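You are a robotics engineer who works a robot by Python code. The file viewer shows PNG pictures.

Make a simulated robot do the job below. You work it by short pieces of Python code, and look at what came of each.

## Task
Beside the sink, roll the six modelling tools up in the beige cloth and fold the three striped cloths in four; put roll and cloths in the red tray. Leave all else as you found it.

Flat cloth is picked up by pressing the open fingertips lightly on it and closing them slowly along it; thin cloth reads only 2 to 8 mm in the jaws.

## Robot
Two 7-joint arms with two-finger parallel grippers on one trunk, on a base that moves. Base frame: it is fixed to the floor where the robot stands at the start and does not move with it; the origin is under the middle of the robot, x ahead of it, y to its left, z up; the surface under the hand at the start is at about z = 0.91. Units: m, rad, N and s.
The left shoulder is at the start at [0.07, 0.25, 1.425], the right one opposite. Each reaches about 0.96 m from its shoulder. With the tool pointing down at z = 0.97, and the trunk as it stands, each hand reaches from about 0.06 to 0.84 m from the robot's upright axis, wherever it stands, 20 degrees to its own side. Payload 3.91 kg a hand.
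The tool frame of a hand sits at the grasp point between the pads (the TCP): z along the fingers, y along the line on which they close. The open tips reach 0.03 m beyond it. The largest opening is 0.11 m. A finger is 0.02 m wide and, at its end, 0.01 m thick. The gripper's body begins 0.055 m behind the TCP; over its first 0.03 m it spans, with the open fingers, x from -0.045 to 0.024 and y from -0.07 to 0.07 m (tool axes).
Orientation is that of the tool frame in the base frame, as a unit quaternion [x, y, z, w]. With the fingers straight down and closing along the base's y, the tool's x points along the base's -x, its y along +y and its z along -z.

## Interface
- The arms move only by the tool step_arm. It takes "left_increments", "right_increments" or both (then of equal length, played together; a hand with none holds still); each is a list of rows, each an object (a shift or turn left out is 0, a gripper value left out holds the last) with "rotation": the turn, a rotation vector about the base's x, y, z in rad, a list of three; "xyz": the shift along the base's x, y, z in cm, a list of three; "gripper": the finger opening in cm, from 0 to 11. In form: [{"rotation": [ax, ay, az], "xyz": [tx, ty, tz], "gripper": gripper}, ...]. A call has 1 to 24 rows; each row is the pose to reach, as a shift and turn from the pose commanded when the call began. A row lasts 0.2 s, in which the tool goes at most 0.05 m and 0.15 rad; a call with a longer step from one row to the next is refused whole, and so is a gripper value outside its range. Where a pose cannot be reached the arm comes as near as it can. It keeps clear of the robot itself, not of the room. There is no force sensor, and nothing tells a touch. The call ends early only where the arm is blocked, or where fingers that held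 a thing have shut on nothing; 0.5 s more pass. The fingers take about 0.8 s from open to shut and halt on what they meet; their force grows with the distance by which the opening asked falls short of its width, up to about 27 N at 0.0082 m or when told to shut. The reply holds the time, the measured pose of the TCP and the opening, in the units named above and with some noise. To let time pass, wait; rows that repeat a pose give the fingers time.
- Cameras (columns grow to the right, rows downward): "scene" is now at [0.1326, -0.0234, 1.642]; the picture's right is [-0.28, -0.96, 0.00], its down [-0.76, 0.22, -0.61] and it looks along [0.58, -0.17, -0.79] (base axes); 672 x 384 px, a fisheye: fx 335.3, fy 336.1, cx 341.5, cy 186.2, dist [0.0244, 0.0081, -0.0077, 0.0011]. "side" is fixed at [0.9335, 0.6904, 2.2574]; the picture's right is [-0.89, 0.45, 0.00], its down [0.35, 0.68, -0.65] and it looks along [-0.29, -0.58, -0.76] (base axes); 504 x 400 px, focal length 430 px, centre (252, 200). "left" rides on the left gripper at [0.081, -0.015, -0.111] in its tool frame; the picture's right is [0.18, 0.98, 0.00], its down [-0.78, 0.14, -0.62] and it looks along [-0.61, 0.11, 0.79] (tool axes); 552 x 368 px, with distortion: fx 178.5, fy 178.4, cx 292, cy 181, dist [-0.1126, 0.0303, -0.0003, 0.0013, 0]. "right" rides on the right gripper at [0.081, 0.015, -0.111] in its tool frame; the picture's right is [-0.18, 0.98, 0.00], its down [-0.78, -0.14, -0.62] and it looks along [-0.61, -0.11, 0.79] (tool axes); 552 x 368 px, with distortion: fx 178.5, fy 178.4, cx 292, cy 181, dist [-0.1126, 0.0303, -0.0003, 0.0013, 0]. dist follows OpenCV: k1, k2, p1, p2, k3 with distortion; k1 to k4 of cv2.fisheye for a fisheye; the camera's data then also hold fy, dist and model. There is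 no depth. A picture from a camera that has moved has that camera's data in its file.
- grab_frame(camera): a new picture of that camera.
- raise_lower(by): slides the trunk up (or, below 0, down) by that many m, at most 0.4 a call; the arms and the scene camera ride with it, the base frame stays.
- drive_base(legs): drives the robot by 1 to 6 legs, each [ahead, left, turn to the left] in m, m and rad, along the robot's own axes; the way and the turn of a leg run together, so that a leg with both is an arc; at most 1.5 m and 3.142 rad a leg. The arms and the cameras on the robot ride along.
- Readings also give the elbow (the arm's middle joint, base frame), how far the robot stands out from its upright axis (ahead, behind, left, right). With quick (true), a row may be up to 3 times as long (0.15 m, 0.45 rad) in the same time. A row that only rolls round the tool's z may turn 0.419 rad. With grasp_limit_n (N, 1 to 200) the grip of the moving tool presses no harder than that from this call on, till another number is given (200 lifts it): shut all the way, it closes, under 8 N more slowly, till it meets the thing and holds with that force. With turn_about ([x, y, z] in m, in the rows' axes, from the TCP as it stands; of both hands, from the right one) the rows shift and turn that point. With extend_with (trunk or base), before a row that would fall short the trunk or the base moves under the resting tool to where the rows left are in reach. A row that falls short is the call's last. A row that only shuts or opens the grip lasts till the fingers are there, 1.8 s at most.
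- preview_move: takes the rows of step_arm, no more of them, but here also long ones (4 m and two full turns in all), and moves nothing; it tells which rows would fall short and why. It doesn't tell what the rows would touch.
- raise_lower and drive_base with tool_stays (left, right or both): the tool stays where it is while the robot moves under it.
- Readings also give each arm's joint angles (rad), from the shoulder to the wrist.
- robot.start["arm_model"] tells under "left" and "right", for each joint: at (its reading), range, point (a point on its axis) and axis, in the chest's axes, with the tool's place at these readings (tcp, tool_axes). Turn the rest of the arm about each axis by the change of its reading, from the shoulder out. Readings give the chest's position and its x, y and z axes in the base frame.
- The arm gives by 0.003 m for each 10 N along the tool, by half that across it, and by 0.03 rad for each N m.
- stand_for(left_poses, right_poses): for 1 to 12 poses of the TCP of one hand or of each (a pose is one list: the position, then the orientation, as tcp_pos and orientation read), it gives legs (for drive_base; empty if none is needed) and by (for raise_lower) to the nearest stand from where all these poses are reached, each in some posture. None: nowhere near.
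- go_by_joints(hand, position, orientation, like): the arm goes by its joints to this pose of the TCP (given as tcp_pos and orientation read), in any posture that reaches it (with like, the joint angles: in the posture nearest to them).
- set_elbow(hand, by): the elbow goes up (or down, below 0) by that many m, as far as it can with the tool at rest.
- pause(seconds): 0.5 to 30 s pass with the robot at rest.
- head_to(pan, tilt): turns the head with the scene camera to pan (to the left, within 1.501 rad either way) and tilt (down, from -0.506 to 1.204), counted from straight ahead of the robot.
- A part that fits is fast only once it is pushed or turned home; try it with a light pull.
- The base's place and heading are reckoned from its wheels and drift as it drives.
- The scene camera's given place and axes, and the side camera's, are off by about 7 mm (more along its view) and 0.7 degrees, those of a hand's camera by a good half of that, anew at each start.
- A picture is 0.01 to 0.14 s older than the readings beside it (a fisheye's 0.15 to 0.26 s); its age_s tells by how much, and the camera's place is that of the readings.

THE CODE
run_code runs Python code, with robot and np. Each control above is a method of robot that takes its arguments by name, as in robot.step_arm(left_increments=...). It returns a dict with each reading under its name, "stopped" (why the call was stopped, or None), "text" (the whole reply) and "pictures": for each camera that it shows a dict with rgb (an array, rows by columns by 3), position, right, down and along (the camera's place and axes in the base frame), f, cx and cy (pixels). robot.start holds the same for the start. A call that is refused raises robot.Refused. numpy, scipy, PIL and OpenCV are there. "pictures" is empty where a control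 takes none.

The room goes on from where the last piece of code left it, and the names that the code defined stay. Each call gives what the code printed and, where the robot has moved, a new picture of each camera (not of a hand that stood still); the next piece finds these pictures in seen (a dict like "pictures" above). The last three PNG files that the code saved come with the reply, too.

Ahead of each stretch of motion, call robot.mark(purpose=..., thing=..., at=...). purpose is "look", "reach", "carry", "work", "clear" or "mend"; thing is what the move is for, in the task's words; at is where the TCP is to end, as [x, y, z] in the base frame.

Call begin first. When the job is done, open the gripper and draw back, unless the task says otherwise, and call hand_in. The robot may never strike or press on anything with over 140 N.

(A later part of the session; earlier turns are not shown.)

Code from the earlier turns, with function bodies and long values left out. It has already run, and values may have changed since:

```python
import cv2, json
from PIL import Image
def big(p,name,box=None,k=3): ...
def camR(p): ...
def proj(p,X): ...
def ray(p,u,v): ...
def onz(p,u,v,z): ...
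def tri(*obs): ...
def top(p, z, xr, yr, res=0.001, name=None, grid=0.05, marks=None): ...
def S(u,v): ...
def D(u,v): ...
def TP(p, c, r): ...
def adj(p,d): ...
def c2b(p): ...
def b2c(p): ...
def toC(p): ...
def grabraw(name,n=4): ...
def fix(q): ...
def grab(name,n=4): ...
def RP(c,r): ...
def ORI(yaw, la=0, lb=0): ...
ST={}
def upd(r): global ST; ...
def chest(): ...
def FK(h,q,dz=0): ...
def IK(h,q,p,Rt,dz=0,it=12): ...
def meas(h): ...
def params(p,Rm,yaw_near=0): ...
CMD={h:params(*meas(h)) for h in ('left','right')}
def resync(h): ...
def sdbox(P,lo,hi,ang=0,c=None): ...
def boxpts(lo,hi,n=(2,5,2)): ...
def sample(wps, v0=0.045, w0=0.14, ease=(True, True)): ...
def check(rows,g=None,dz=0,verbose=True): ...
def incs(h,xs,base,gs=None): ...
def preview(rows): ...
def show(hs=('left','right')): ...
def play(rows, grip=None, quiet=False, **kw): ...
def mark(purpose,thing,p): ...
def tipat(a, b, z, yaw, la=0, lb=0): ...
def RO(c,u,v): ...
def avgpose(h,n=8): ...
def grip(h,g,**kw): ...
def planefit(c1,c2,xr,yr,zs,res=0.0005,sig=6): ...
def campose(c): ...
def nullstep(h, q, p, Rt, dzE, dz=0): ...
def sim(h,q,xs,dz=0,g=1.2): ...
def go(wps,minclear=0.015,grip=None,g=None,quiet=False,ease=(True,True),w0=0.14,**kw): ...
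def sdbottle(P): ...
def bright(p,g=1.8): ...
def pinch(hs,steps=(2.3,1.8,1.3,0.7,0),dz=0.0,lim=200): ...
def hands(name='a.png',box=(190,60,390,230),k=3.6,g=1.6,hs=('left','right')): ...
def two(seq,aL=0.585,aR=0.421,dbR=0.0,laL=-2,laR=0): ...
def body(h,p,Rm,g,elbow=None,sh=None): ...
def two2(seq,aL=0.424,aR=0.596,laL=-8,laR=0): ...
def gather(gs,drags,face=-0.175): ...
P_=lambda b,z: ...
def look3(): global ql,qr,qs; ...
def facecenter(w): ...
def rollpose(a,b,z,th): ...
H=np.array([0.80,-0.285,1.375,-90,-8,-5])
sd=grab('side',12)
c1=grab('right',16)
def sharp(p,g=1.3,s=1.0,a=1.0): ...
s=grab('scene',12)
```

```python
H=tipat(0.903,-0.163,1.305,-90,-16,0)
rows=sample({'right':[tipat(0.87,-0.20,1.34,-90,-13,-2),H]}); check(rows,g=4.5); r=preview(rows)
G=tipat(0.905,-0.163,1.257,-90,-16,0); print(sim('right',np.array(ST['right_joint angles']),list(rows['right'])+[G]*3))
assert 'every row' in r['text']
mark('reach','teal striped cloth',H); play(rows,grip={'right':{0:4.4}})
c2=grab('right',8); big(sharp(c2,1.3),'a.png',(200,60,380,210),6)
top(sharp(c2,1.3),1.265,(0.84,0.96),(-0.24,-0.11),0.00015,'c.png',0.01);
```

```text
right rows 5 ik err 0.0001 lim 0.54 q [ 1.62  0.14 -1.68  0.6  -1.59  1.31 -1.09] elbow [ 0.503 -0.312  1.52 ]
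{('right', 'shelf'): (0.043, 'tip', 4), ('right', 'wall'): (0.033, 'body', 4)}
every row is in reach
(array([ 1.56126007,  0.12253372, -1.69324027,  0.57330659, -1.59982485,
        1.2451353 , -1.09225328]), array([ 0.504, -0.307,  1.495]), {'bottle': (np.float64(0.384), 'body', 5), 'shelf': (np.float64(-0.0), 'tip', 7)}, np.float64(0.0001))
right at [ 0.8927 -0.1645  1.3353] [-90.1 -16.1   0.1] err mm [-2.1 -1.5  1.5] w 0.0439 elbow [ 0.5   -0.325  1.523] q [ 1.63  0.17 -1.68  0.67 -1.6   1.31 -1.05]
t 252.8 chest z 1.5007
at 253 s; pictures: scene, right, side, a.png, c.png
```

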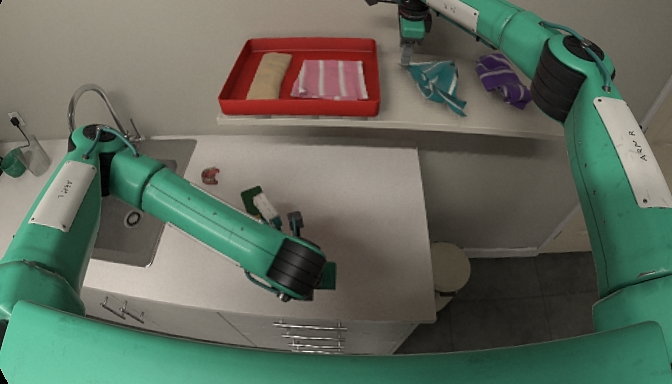

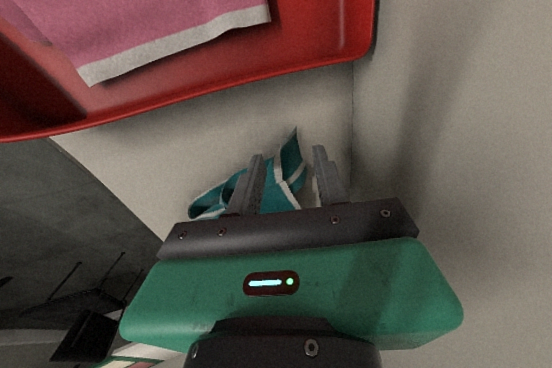

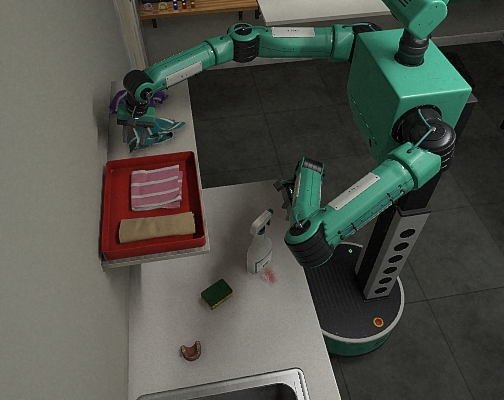

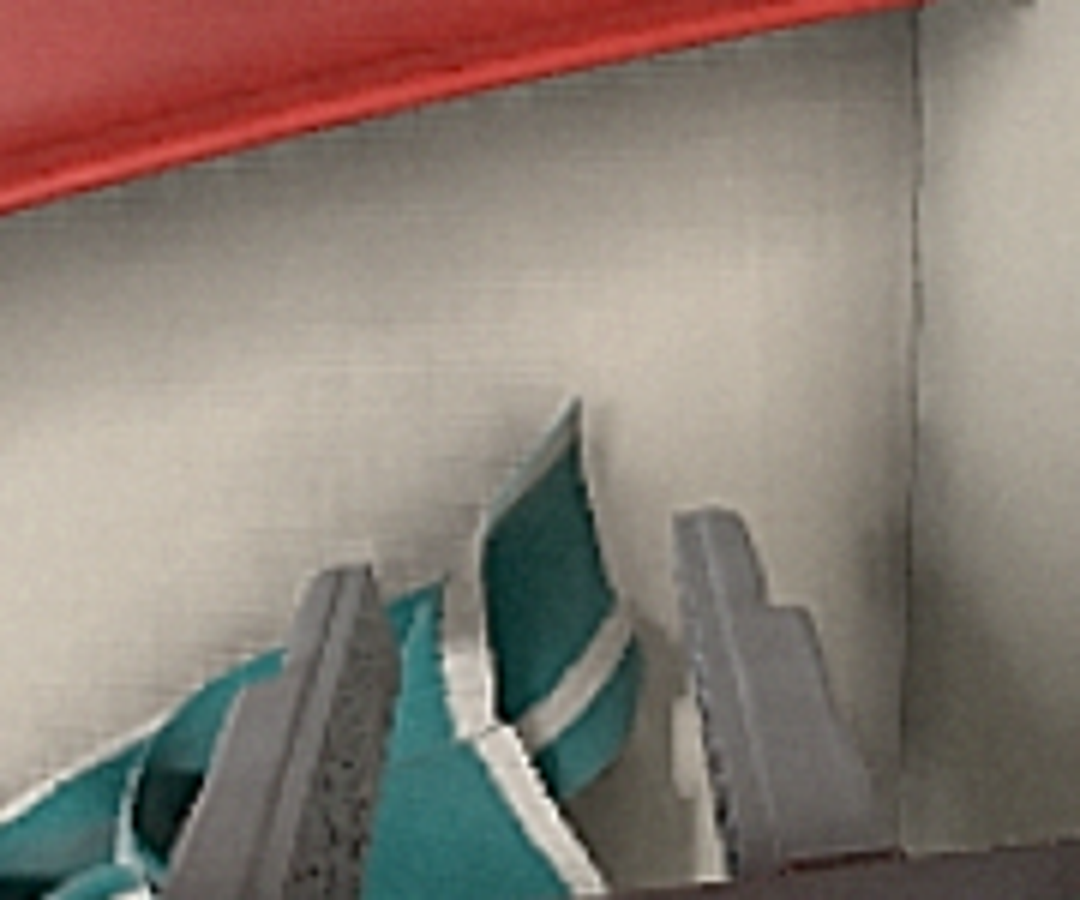

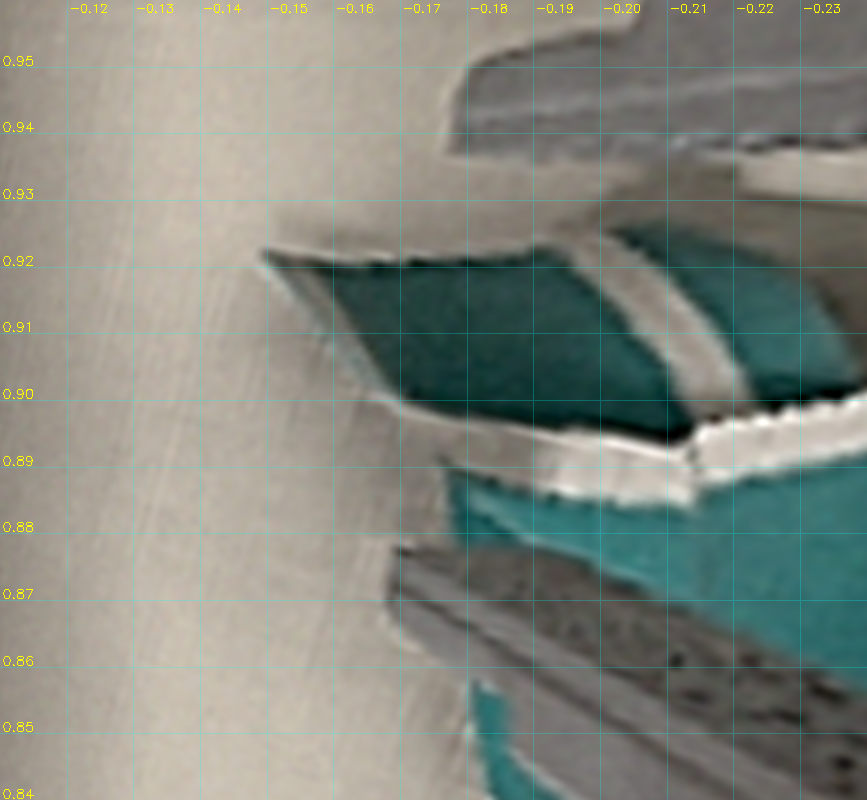

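```python
print('corner',tri((c2,296.3,126.2),(s,398.8,63.5),(sd,130.4,152.9)), tri((c2,296.3,126.2),(sd,130.4,152.9)))
print('stripe end',tri((c2,200+622/6,60+618/6),(c1,300+790/11,495/11)))
print('C1',tri((c2,200+500/6,60+722/6),(c1,300+620/11,490/11)))
print('shelf wall line', onz(c2,200+912/6,60+400/6,1.247))
```

```text
corner (array([ 0.9178, -0.1569,  1.2602]), [0.008, 0.0042, 0.0058]) (array([ 0.9151, -0.1461,  1.2724]), [0.0056, 0.0056])
stripe end (array([ 0.925 , -0.2005,  1.2606]), [0.0, 0.0])
C1 (array([ 0.8934, -0.1986,  1.2863]), [0.0011, 0.0011])
shelf wall line [ 1.00102422 -0.17667623  1.247     ]
at 253 s; pictures: none, as the robot has not moved
```

```python
G=tipat(0.909,-0.161,1.256,-90,-14,0)
rows=sample({'right':[G],'v':[0.022]}); check(rows,g=4.4); r=preview(rows); assert 'every row' in r['text']
mark('reach','teal striped cloth',G); play(rows)
c3=grab('right',4); big(sharp(c3,1.3),'a.png',(200,60,380,210),6)
```

```text
right rows 4 ik err 0.0000 lim 0.39 q [ 1.55  0.05 -1.67  0.42 -1.58  1.28 -1.18] elbow [ 0.505 -0.278  1.49 ]
{('right', 'shelf'): (-0.005, 'tip', 3), ('right', 'tray'): (0.049, 'body', 3), ('right', 'wall'): (0.024, 'body', 3)}
every row is in reach
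right at [ 0.8996 -0.1617  1.2912] [-90.4 -14.    0.1] err mm [-2.1 -0.7  6.1] w 0.0437 elbow [ 0.503 -0.293  1.497] q [ 1.57  0.09 -1.67  0.5  -1.59  1.29 -1.13]
t 254.0 chest z 1.5007
at 254 s; pictures: scene, right, side, a.png
```

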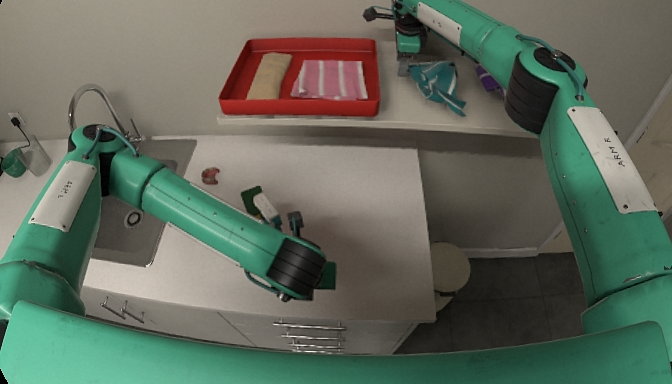

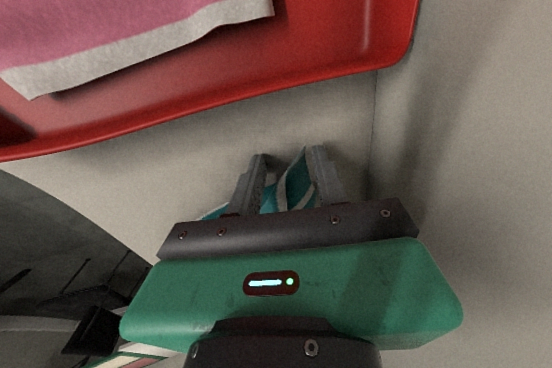

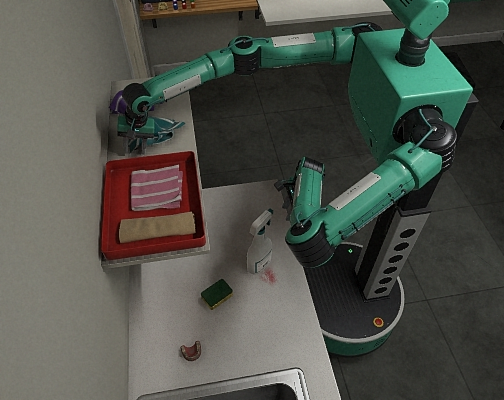

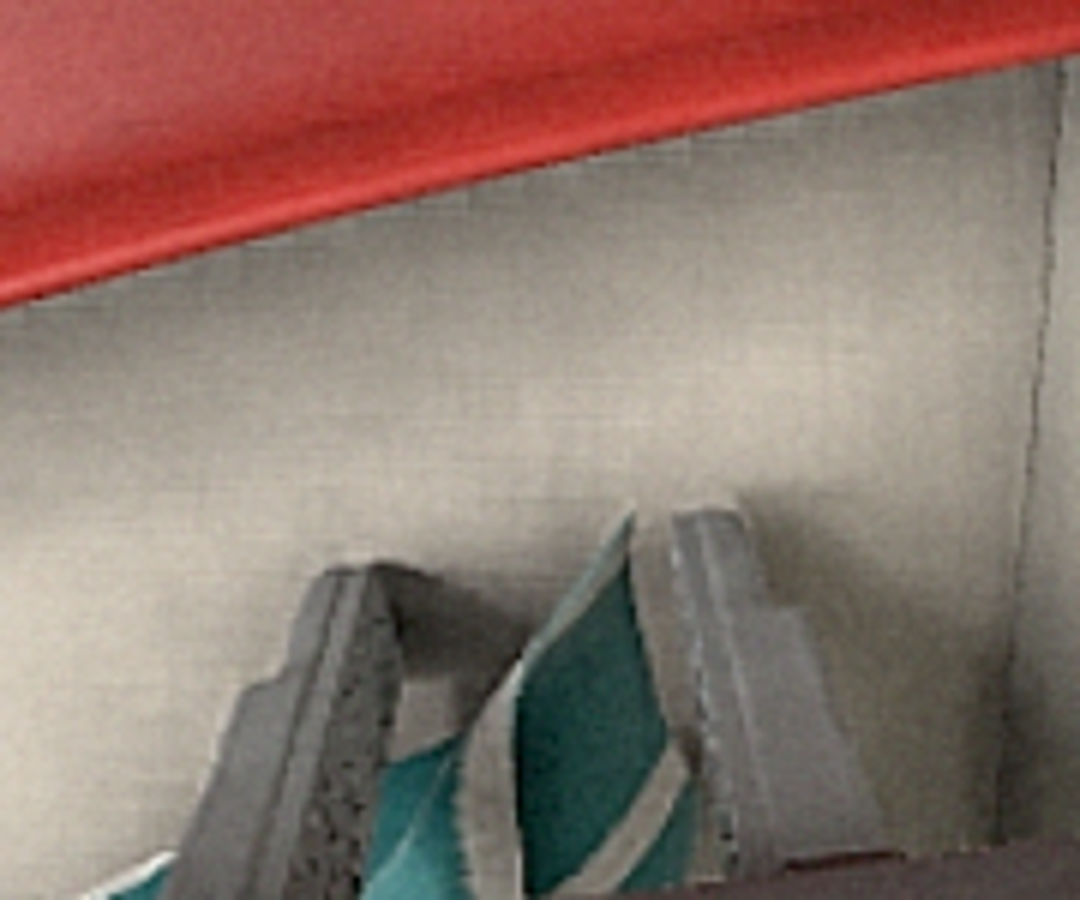

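```python
mark('work','teal striped cloth',CMD['right'])
c=CMD['right'].copy(); rows={'right':np.array([c+[0.002,-0.002,0.0,0,0,0],c+[0.004,-0.003,-0.001,0,0,0],c+[0.005,-0.004,-0.002,0,0,0],c+[0.005,-0.004,-0.001,0,0,0]]),'k':np.zeros(4)}
play(rows,grip={'right':{0:3.2,1:2.0,2:0}})
c3=grab('right',4); big(sharp(c3,1.3),'a.png',(200,60,380,210),6); s=grab('scene',4); big(bright(s,1.4),'b.png',(380,30,480,125),10)
```

```text
right at [ 0.9058 -0.1654  1.2862] [-90.3 -14.1  -0.1] err mm [-1.  -0.4  2.1] w 0.0019 elbow [ 0.503 -0.285  1.493] q [ 1.56  0.07 -1.67  0.45 -1.58  1.28 -1.17]
t 255.4 chest z 1.5001
at 255 s; pictures: scene, right, side, a.png, b.png
```

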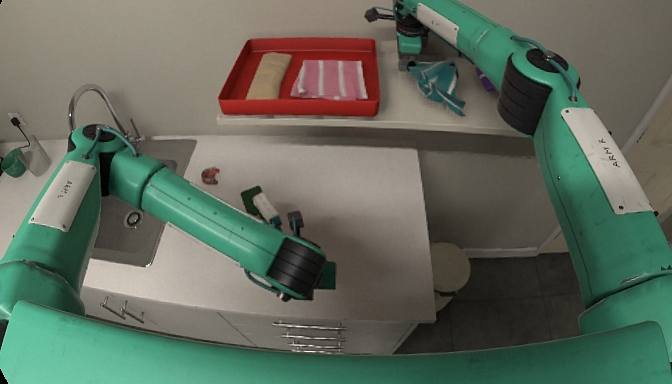

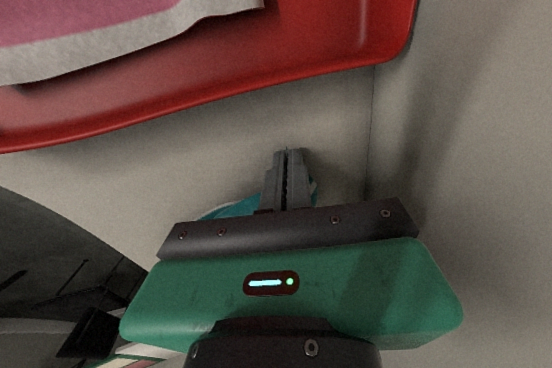

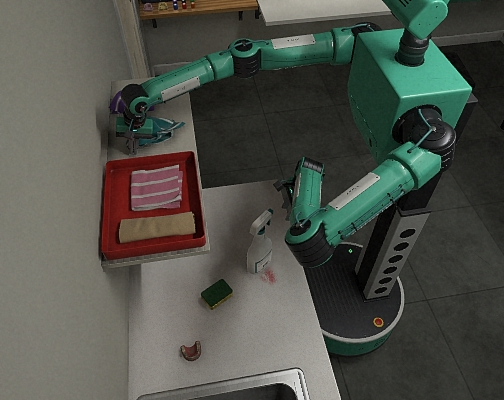

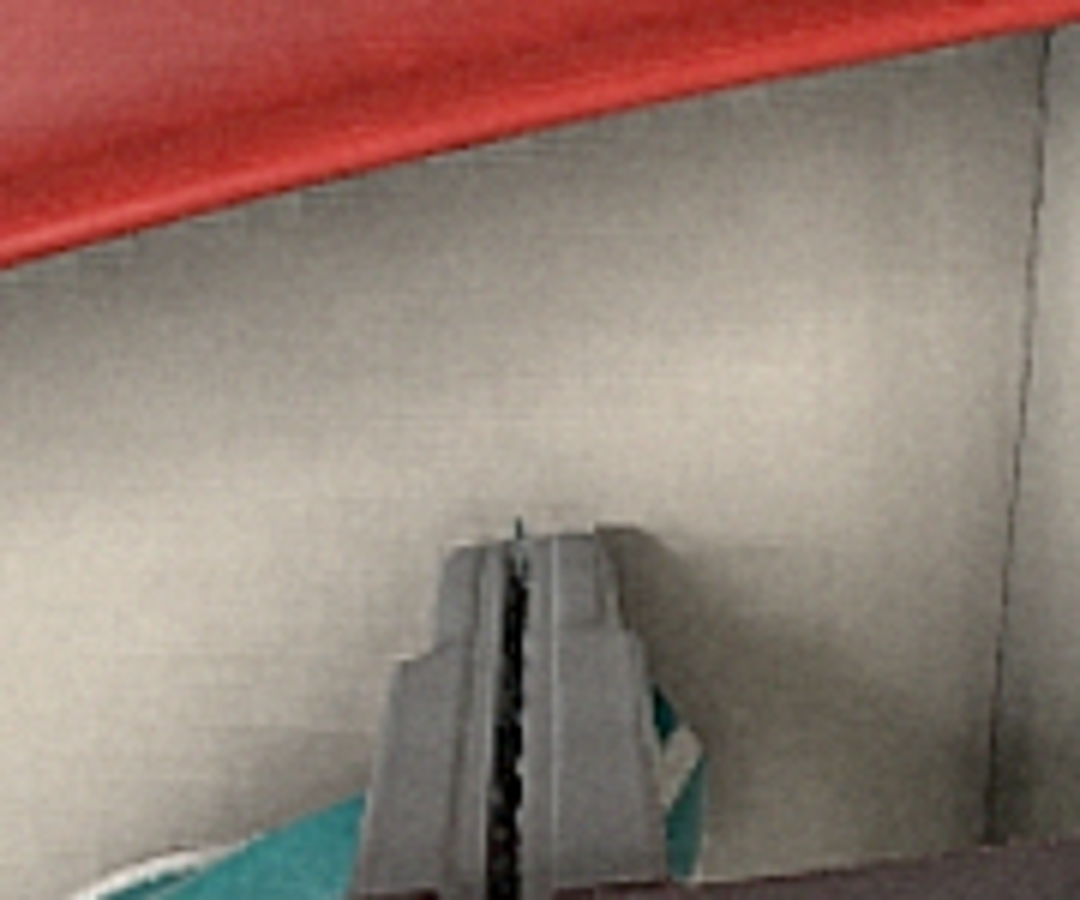

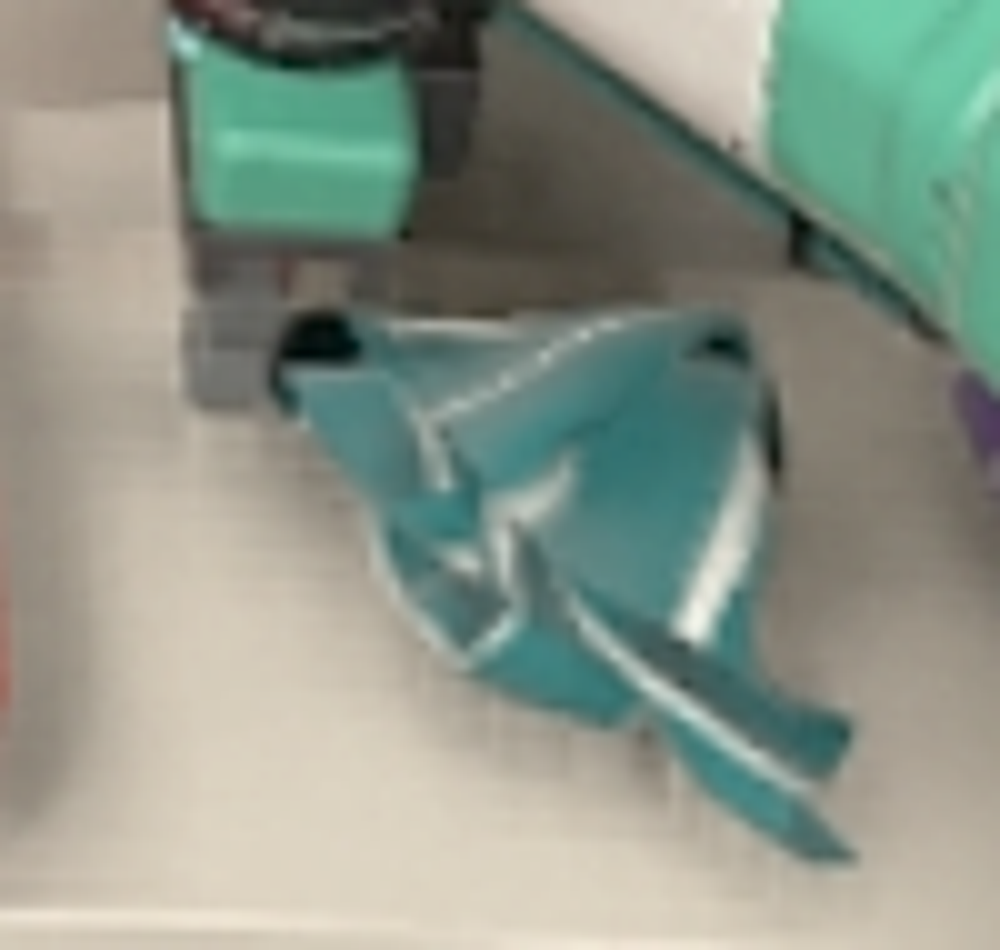

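```python
wp=[tipat(0.905,-0.17,1.32,-85,-20,-3),tipat(0.86,-0.19,1.42,-65,-24,-8),tipat(0.74,-0.20,1.50,-30,-22,-14),tipat(0.59,-0.19,1.50,5,-12,-20),tipat(0.49,-0.17,1.45,25,0,-22)]
rows=sample({'right':wp,'v':[0.022,0.032,0.036,0.036,0.032]},w0=0.145); check(rows); r=preview(rows)
```

```text
right rows 20 ik err 0.0001 lim 0.40 q [ 1.8   0.93 -1.4   2.11 -1.14  1.44 -2.34] elbow [ 0.354 -0.585  1.563]
{('right', 'shelf'): (0.011, 'tip', 0), ('right', 'wall'): (0.021, 'body', 0)}
every row is in reach
at 255 s; pictures: scene, side
```

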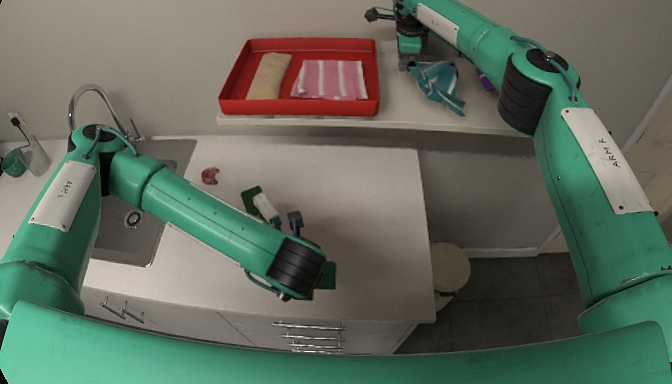

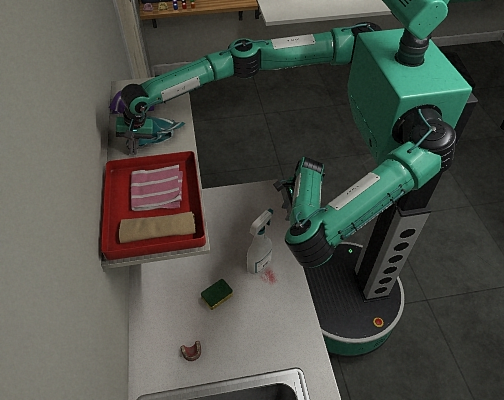

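```python
wp=[tipat(0.905,-0.168,1.32,-85,-20,-3),tipat(0.86,-0.175,1.42,-65,-24,-8),tipat(0.76,-0.175,1.51,-32,-23,-14)]
mark('work','teal striped cloth',wp[-1])
go({'right':wp,'v':[0.022,0.032,0.036]},w0=0.145,minclear=0.005)
s=grab('scene',2); big(bright(s,1.4),'a.png',(360,0,520,160),6); sd=grab('side',2); big(bright(sd,1.5),'b.png',(105,40,245,180),7)
```

```text
right rows 12 ik err 0.0001 lim 0.40 q [ 1.89  0.6  -1.53  1.42 -1.48  1.38 -1.72] elbow [ 0.429 -0.486  1.608]
{('right', 'shelf'): (0.01, 'tip', 0), ('right', 'wall'): (0.021, 'body', 0)}
right at [ 0.7467 -0.1834  1.538 ] [-32.  -22.9 -14.1] err mm [-1.7 -1.4  1.3] w 0.0019 elbow [ 0.424 -0.491  1.612] q [ 1.9   0.61 -1.53  1.45 -1.48  1.38 -1.71]
t 258.5 chest z 1.5001
at 259 s; pictures: scene, right, side, a.png, b.png
```

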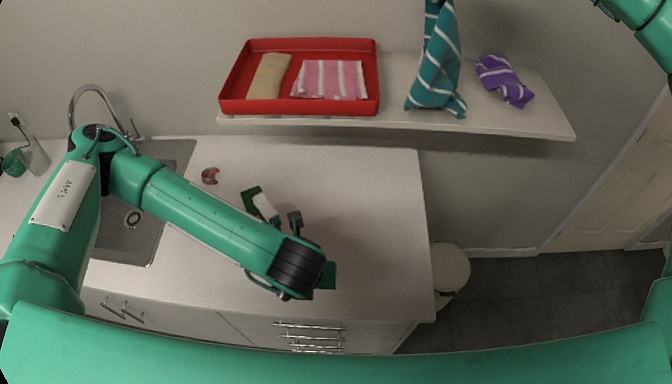

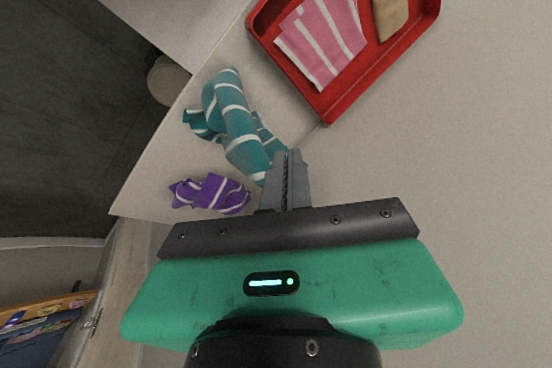

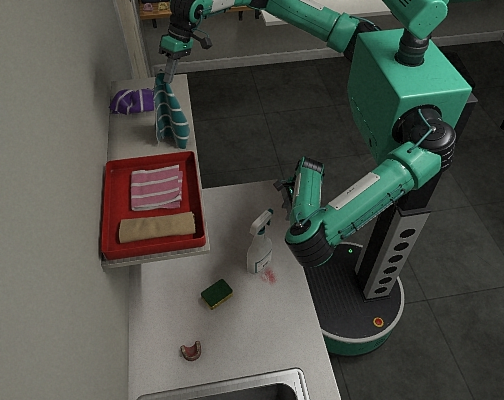

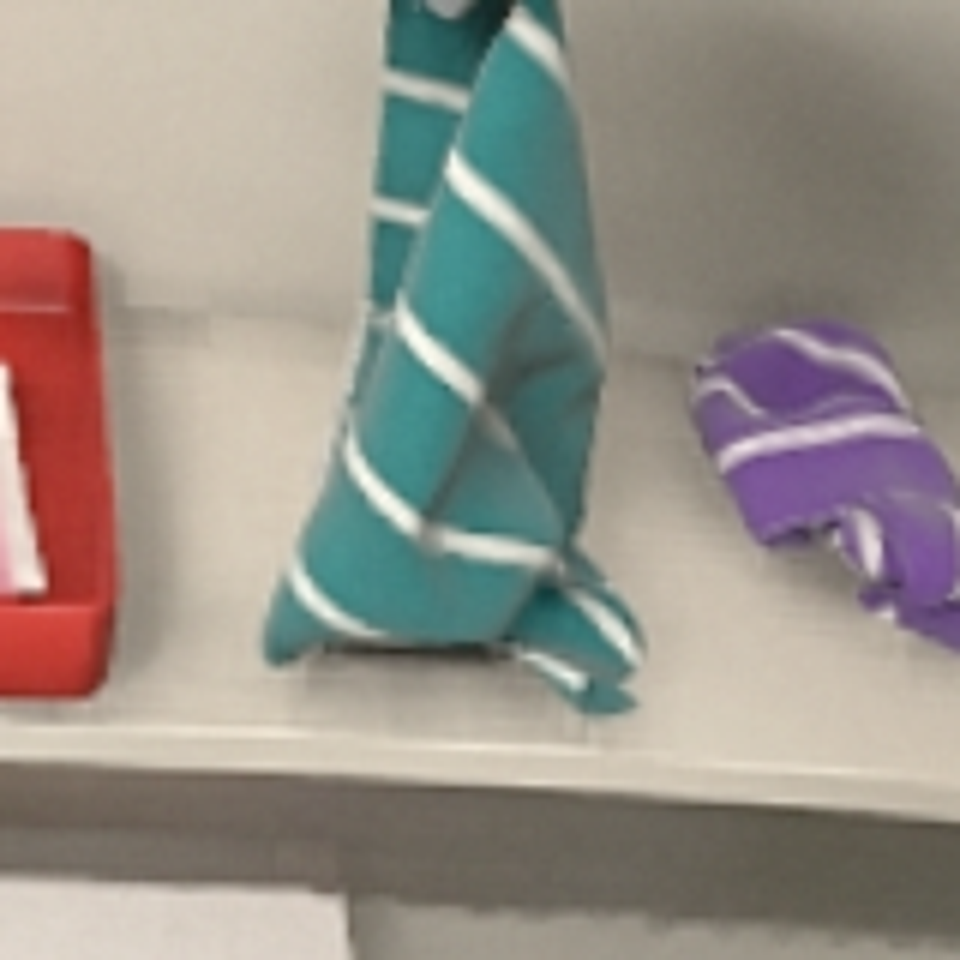

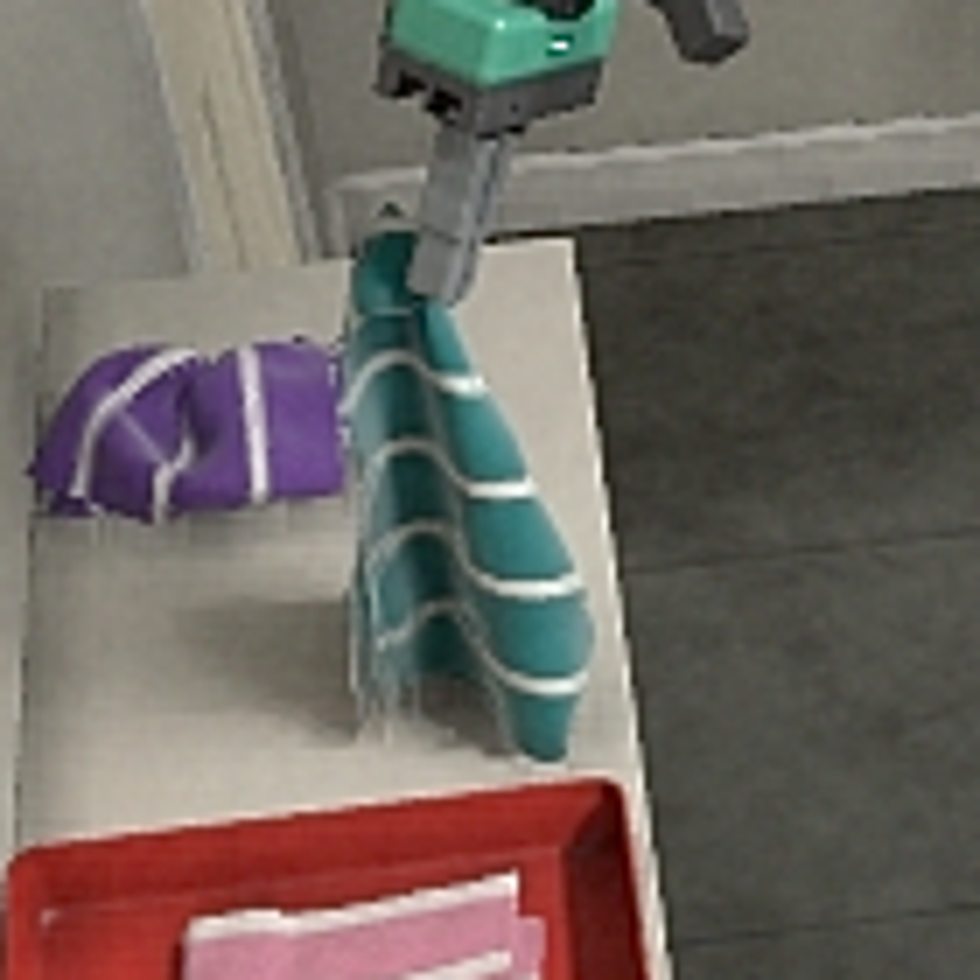

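```python
wp=[tipat(0.66,-0.17,1.53,-8,-17,-18),tipat(0.56,-0.165,1.505,12,-8,-21),tipat(0.50,-0.16,1.46,25,0,-22)]
mark('work','teal striped cloth',wp[-1])
go({'right':wp,'v':[0.032,0.03,0.025]},w0=0.145)
r=robot.pause(seconds=1.0); upd(r)
s=grab('scene',4); big(bright(s,1.4),'a.png',(340,20,540,270),4.5); sd=grab('side',4); big(bright(sd,1.5),'b.png',(200,60,330,240),6)
cr=grab('right',3); big(bright(cr,1.6),'c.png',(170,20,410,220),4)
```

```text
right rows 11 ik err 0.0002 lim 0.45 q [ 1.81  0.88 -1.38  2.06 -1.13  1.45 -2.33] elbow [ 0.366 -0.574  1.567]
{}
right at [ 0.4985 -0.1723  1.4889] [ 24.6  -0.1 -22.1] err mm [-1.5 -1.   1.1] w 0.0019 elbow [ 0.363 -0.576  1.569] q [ 1.82  0.89 -1.38  2.08 -1.13  1.45 -2.31]
t 262.9 chest z 1.4995
at 266 s; pictures: scene, right, side, a.png, b.png, c.png
```

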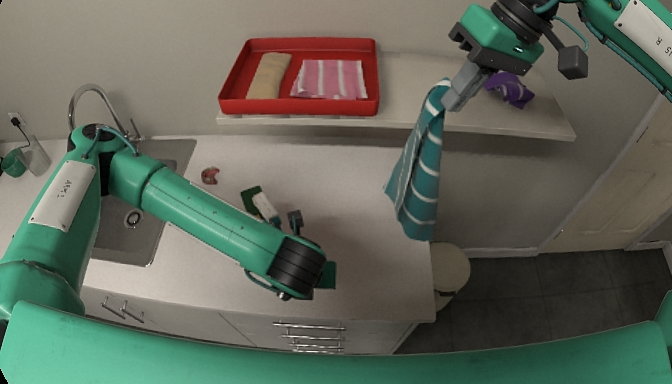

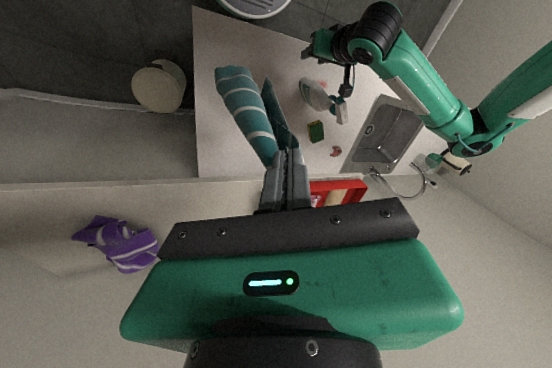

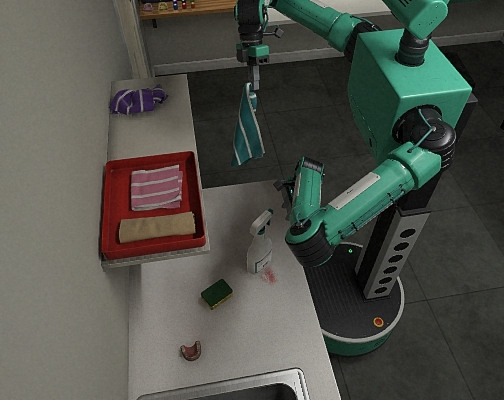

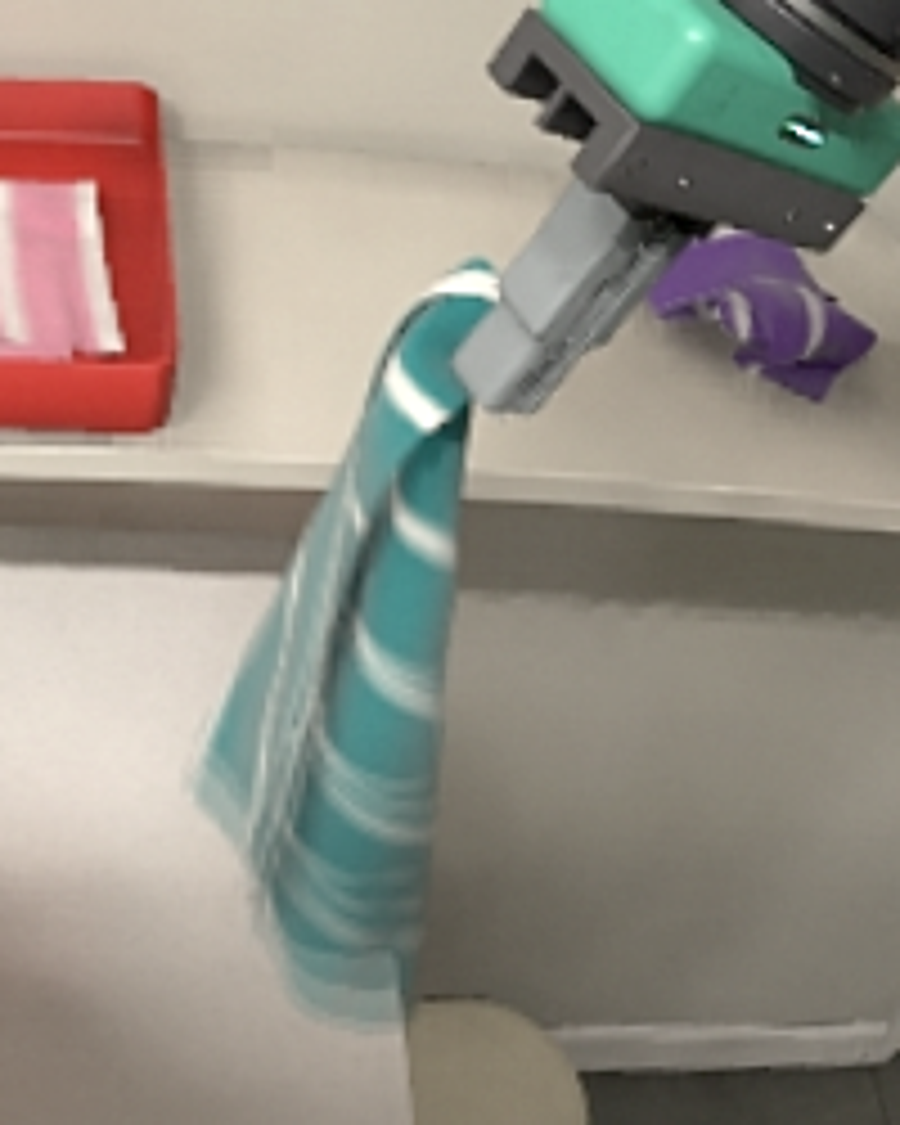

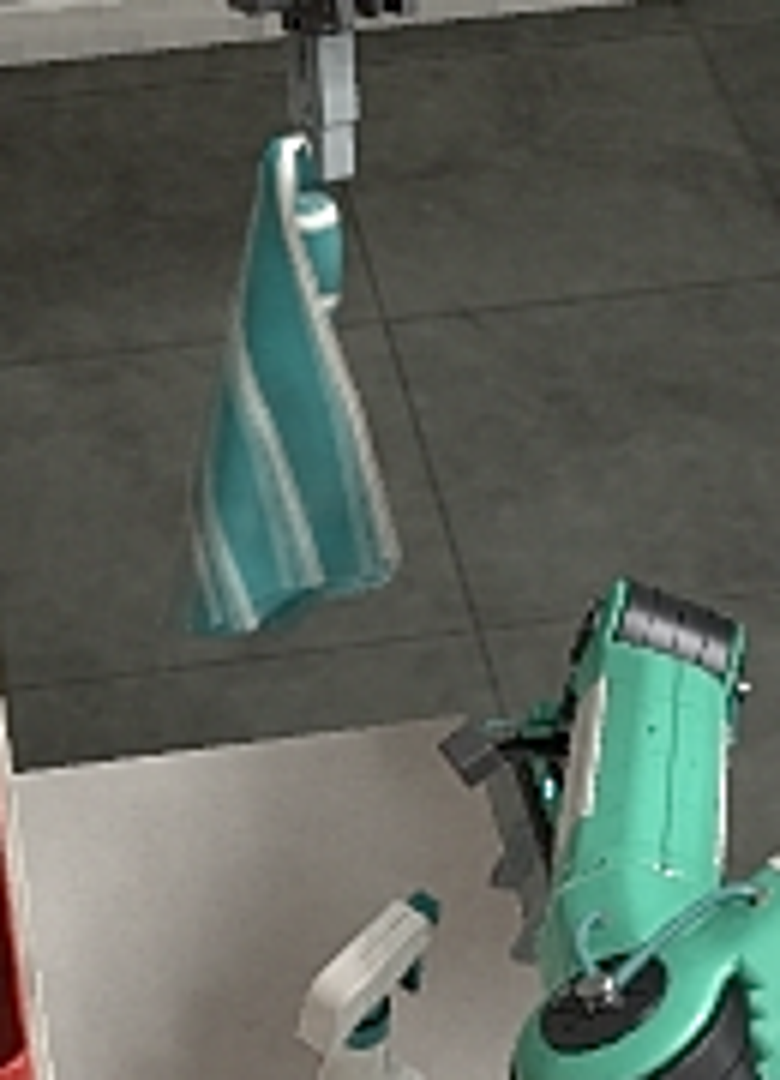

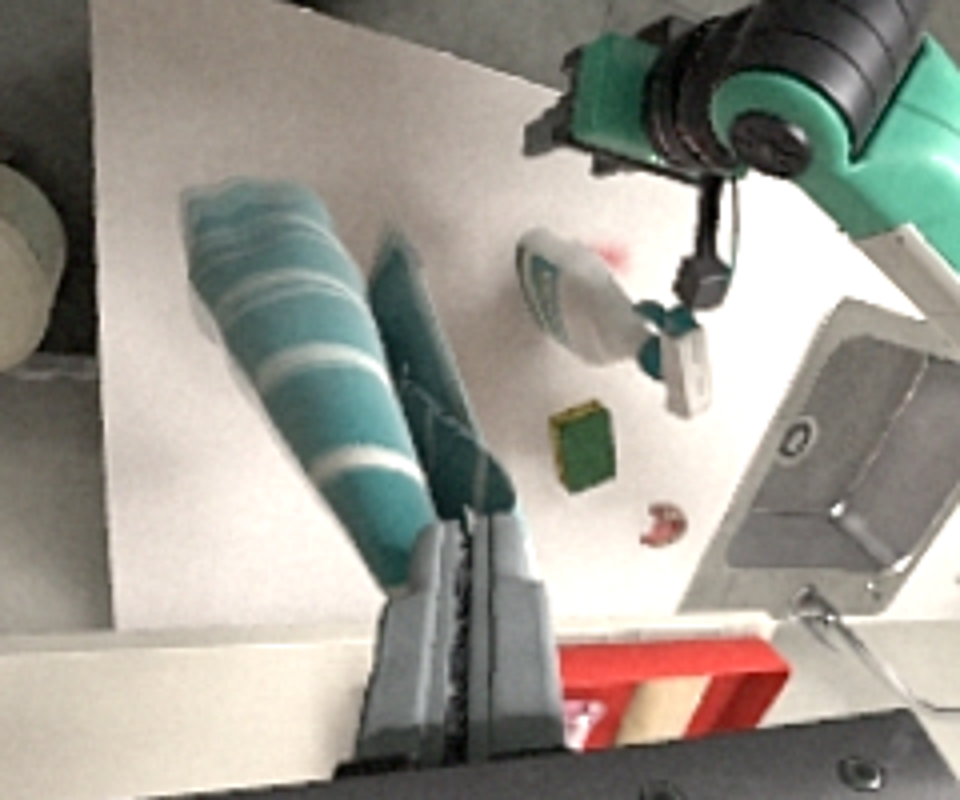

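```python
import time
fr=[grab('side',1) for i in range(8)]
Image.fromarray(np.hstack([cv2.resize(bright(f,1.5)['rgb'][70:180,220:280],None,fx=3.2,fy=3.2,interpolation=cv2.INTER_CUBIC) for f in fr])).save('a.png')
s=grab('scene',2); big(bright(s,1.4),'b.png',(360,60,480,260),5.5)
cl=grab('left',2); big(bright(cl,2),'c.png',None,2)
```

```text
at 270 s; pictures: a.png, b.png, c.png
```

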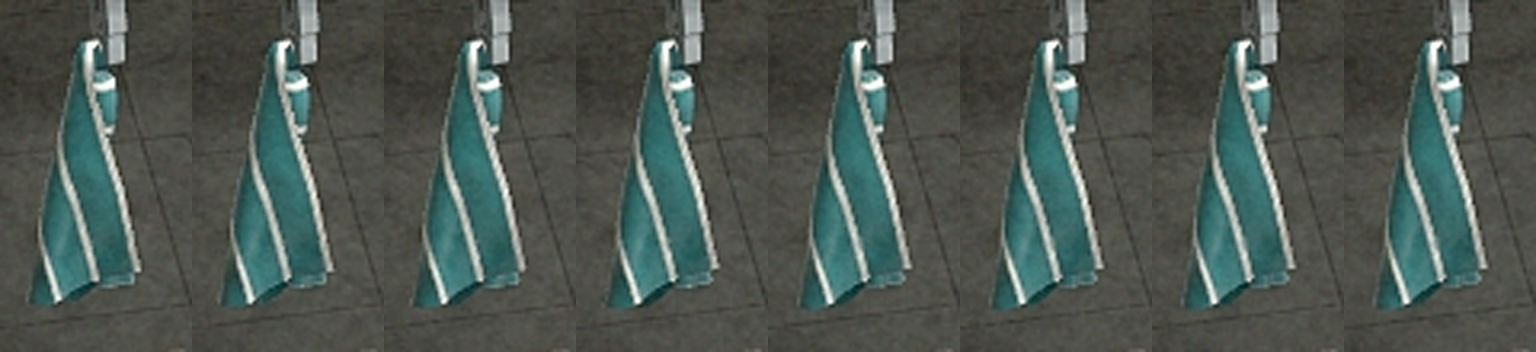

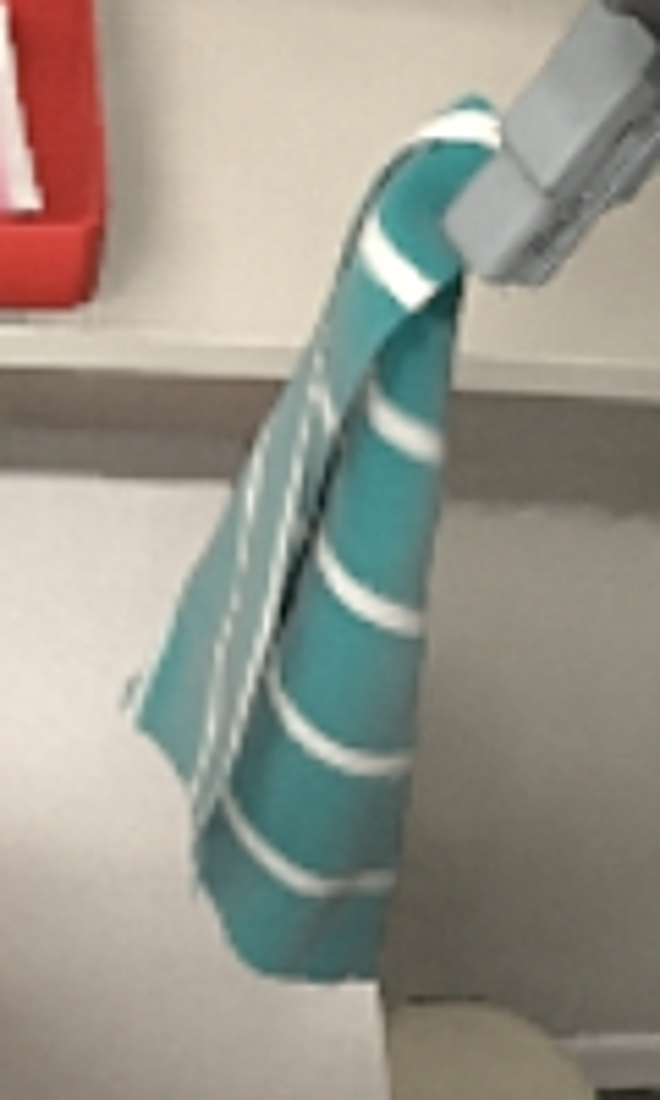

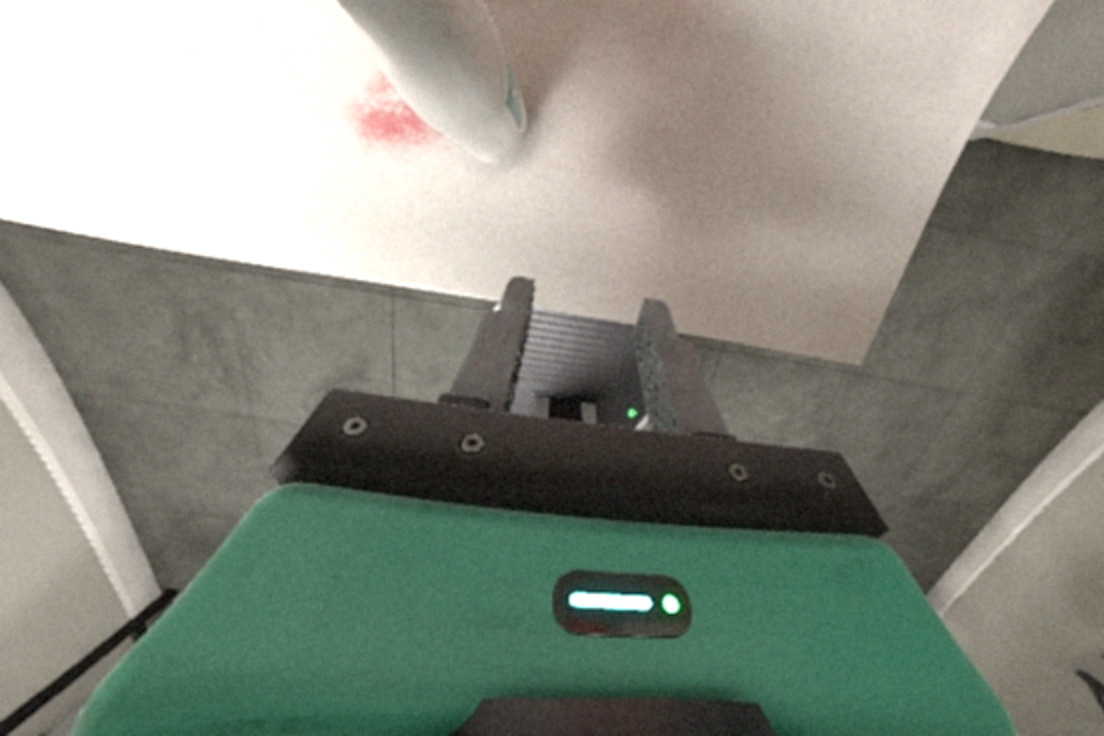

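```python
s=grab('scene',6); sd=grab('side',6); cr=grab('right',6)
big(sharp(s,1.4),'a.png',(375,160,445,245),12); big(sharp(sd,1.5),'b.png',(222,115,282,175),14); big(sharp(cr,1.7),'c.png',(205,55,305,160),9)
```

```text
at 270 s; pictures: a.png, b.png, c.png
```

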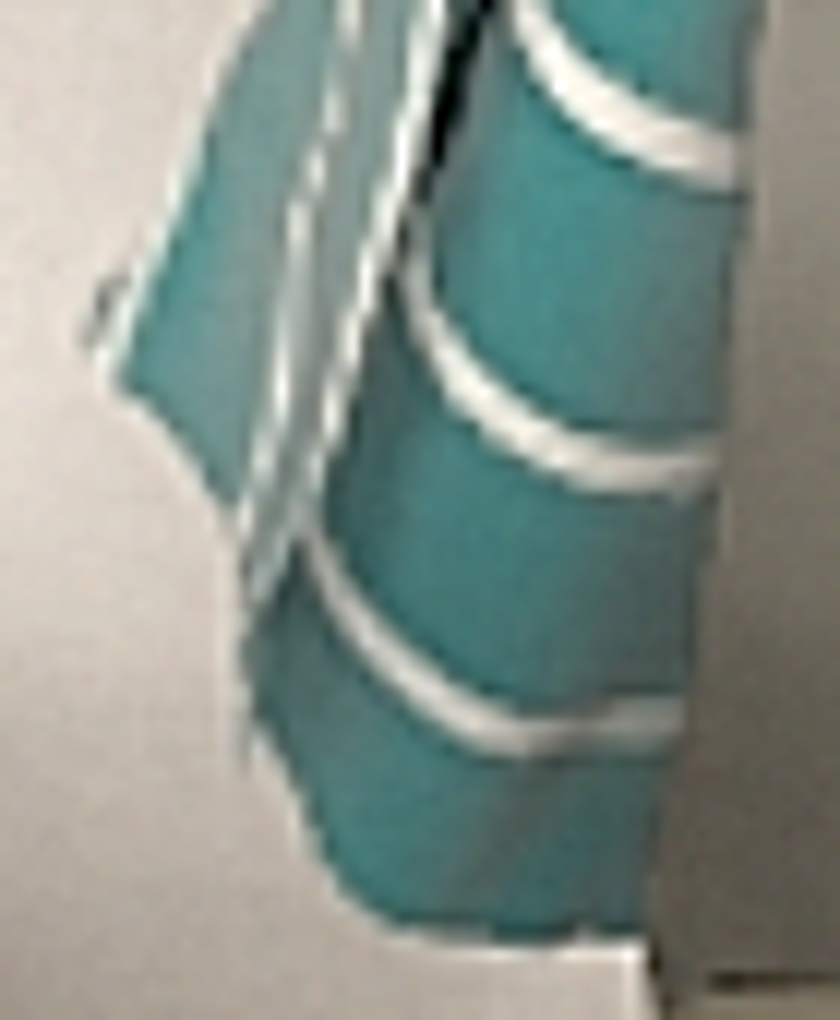

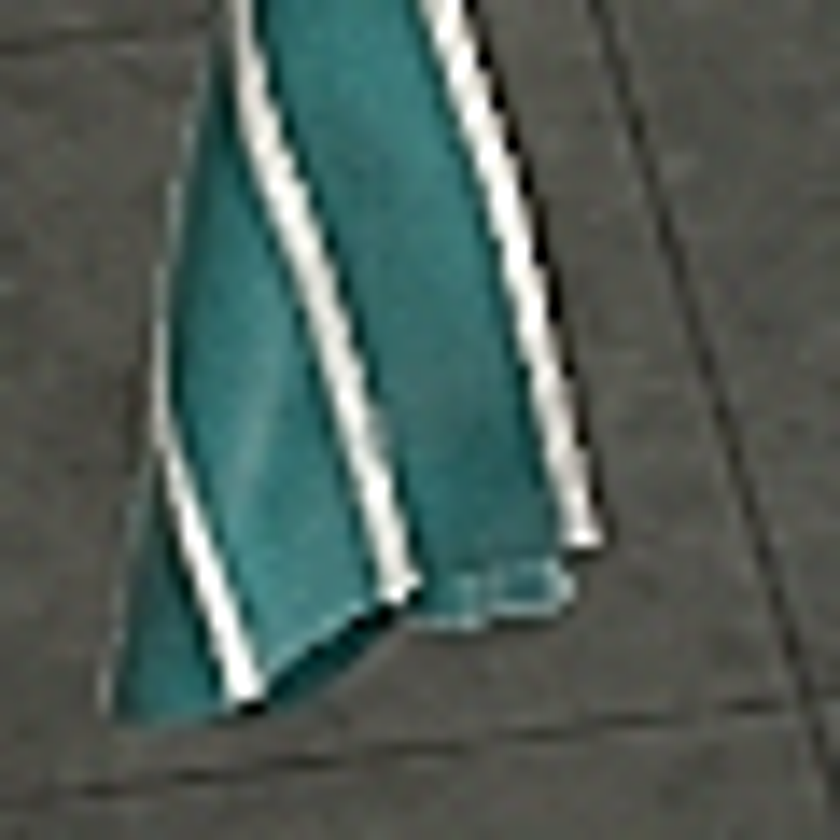

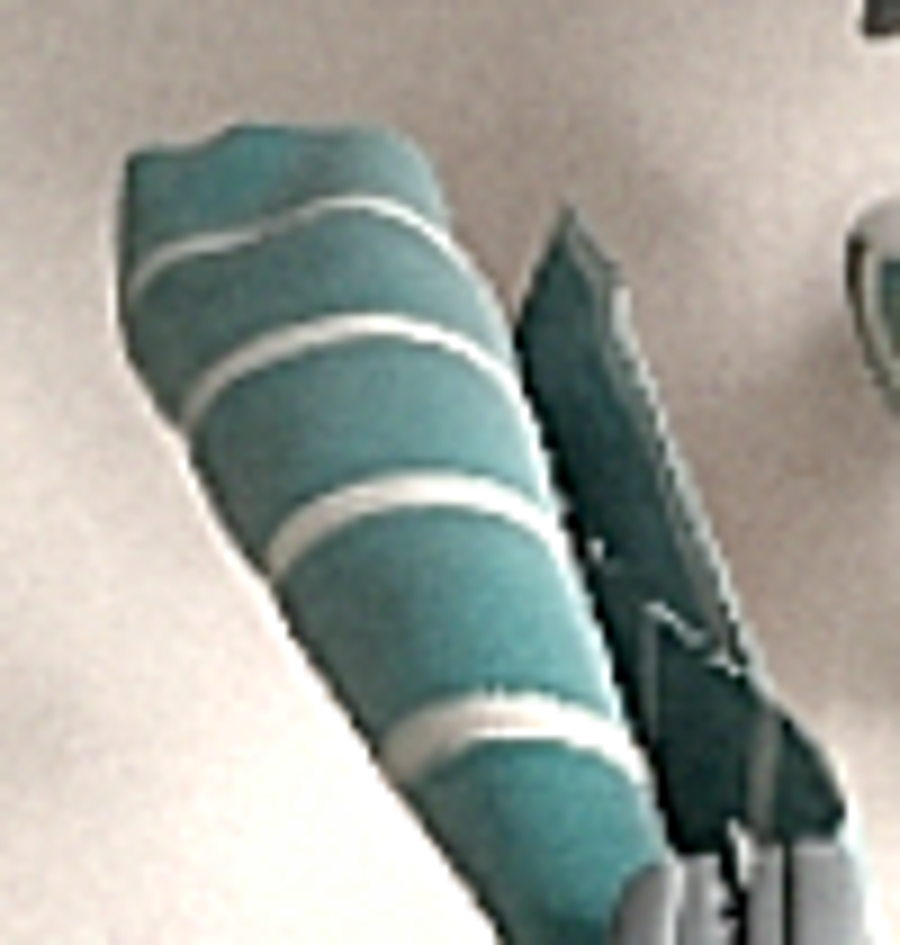

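```python
S=lambda u,v:(s,375+u/12-0.46,160+v/12-0.46); D=lambda u,v:(sd,222+u/14-0.46,115+v/14-0.46); Rr=lambda u,v:(cr,205+u/9-0.45,55+v/9-0.45)
print('C1',tri(S(245,640),D(600,545),Rr(568,205)),tri(D(600,545),Rr(568,205)),tri(S(245,640),D(600,545)))
print('stripe2 end',tri(S(245,540),D(405,598)))
print('stripe3 end',tri(S(108,380),D(245,703)))
print('bottom',tri(S(243,775),D(440,625)))
print('W up 10cm',tri(S(425,60),D(450,20)))
```

```text
C1 (array([ 0.4725, -0.1189,  1.2284]), [0.0083, 0.0078, 0.0035]) (array([ 0.4692, -0.1193,  1.2209]), [0.003, 0.003]) (array([ 0.4726, -0.1152,  1.2325]), [0.0076, 0.0076])
stripe2 end (array([ 0.5147, -0.1257,  1.2051]), [0.0014, 0.0014])
stripe3 end (array([ 0.5568, -0.1084,  1.1913]), [0.0001, 0.0001])
bottom (array([ 0.4979, -0.1341,  1.176 ]), [0.0074, 0.0074])
W up 10cm (array([ 0.4932, -0.1352,  1.3607]), [0.0136, 0.0136])
at 270 s; pictures: none, as the robot has not moved
```

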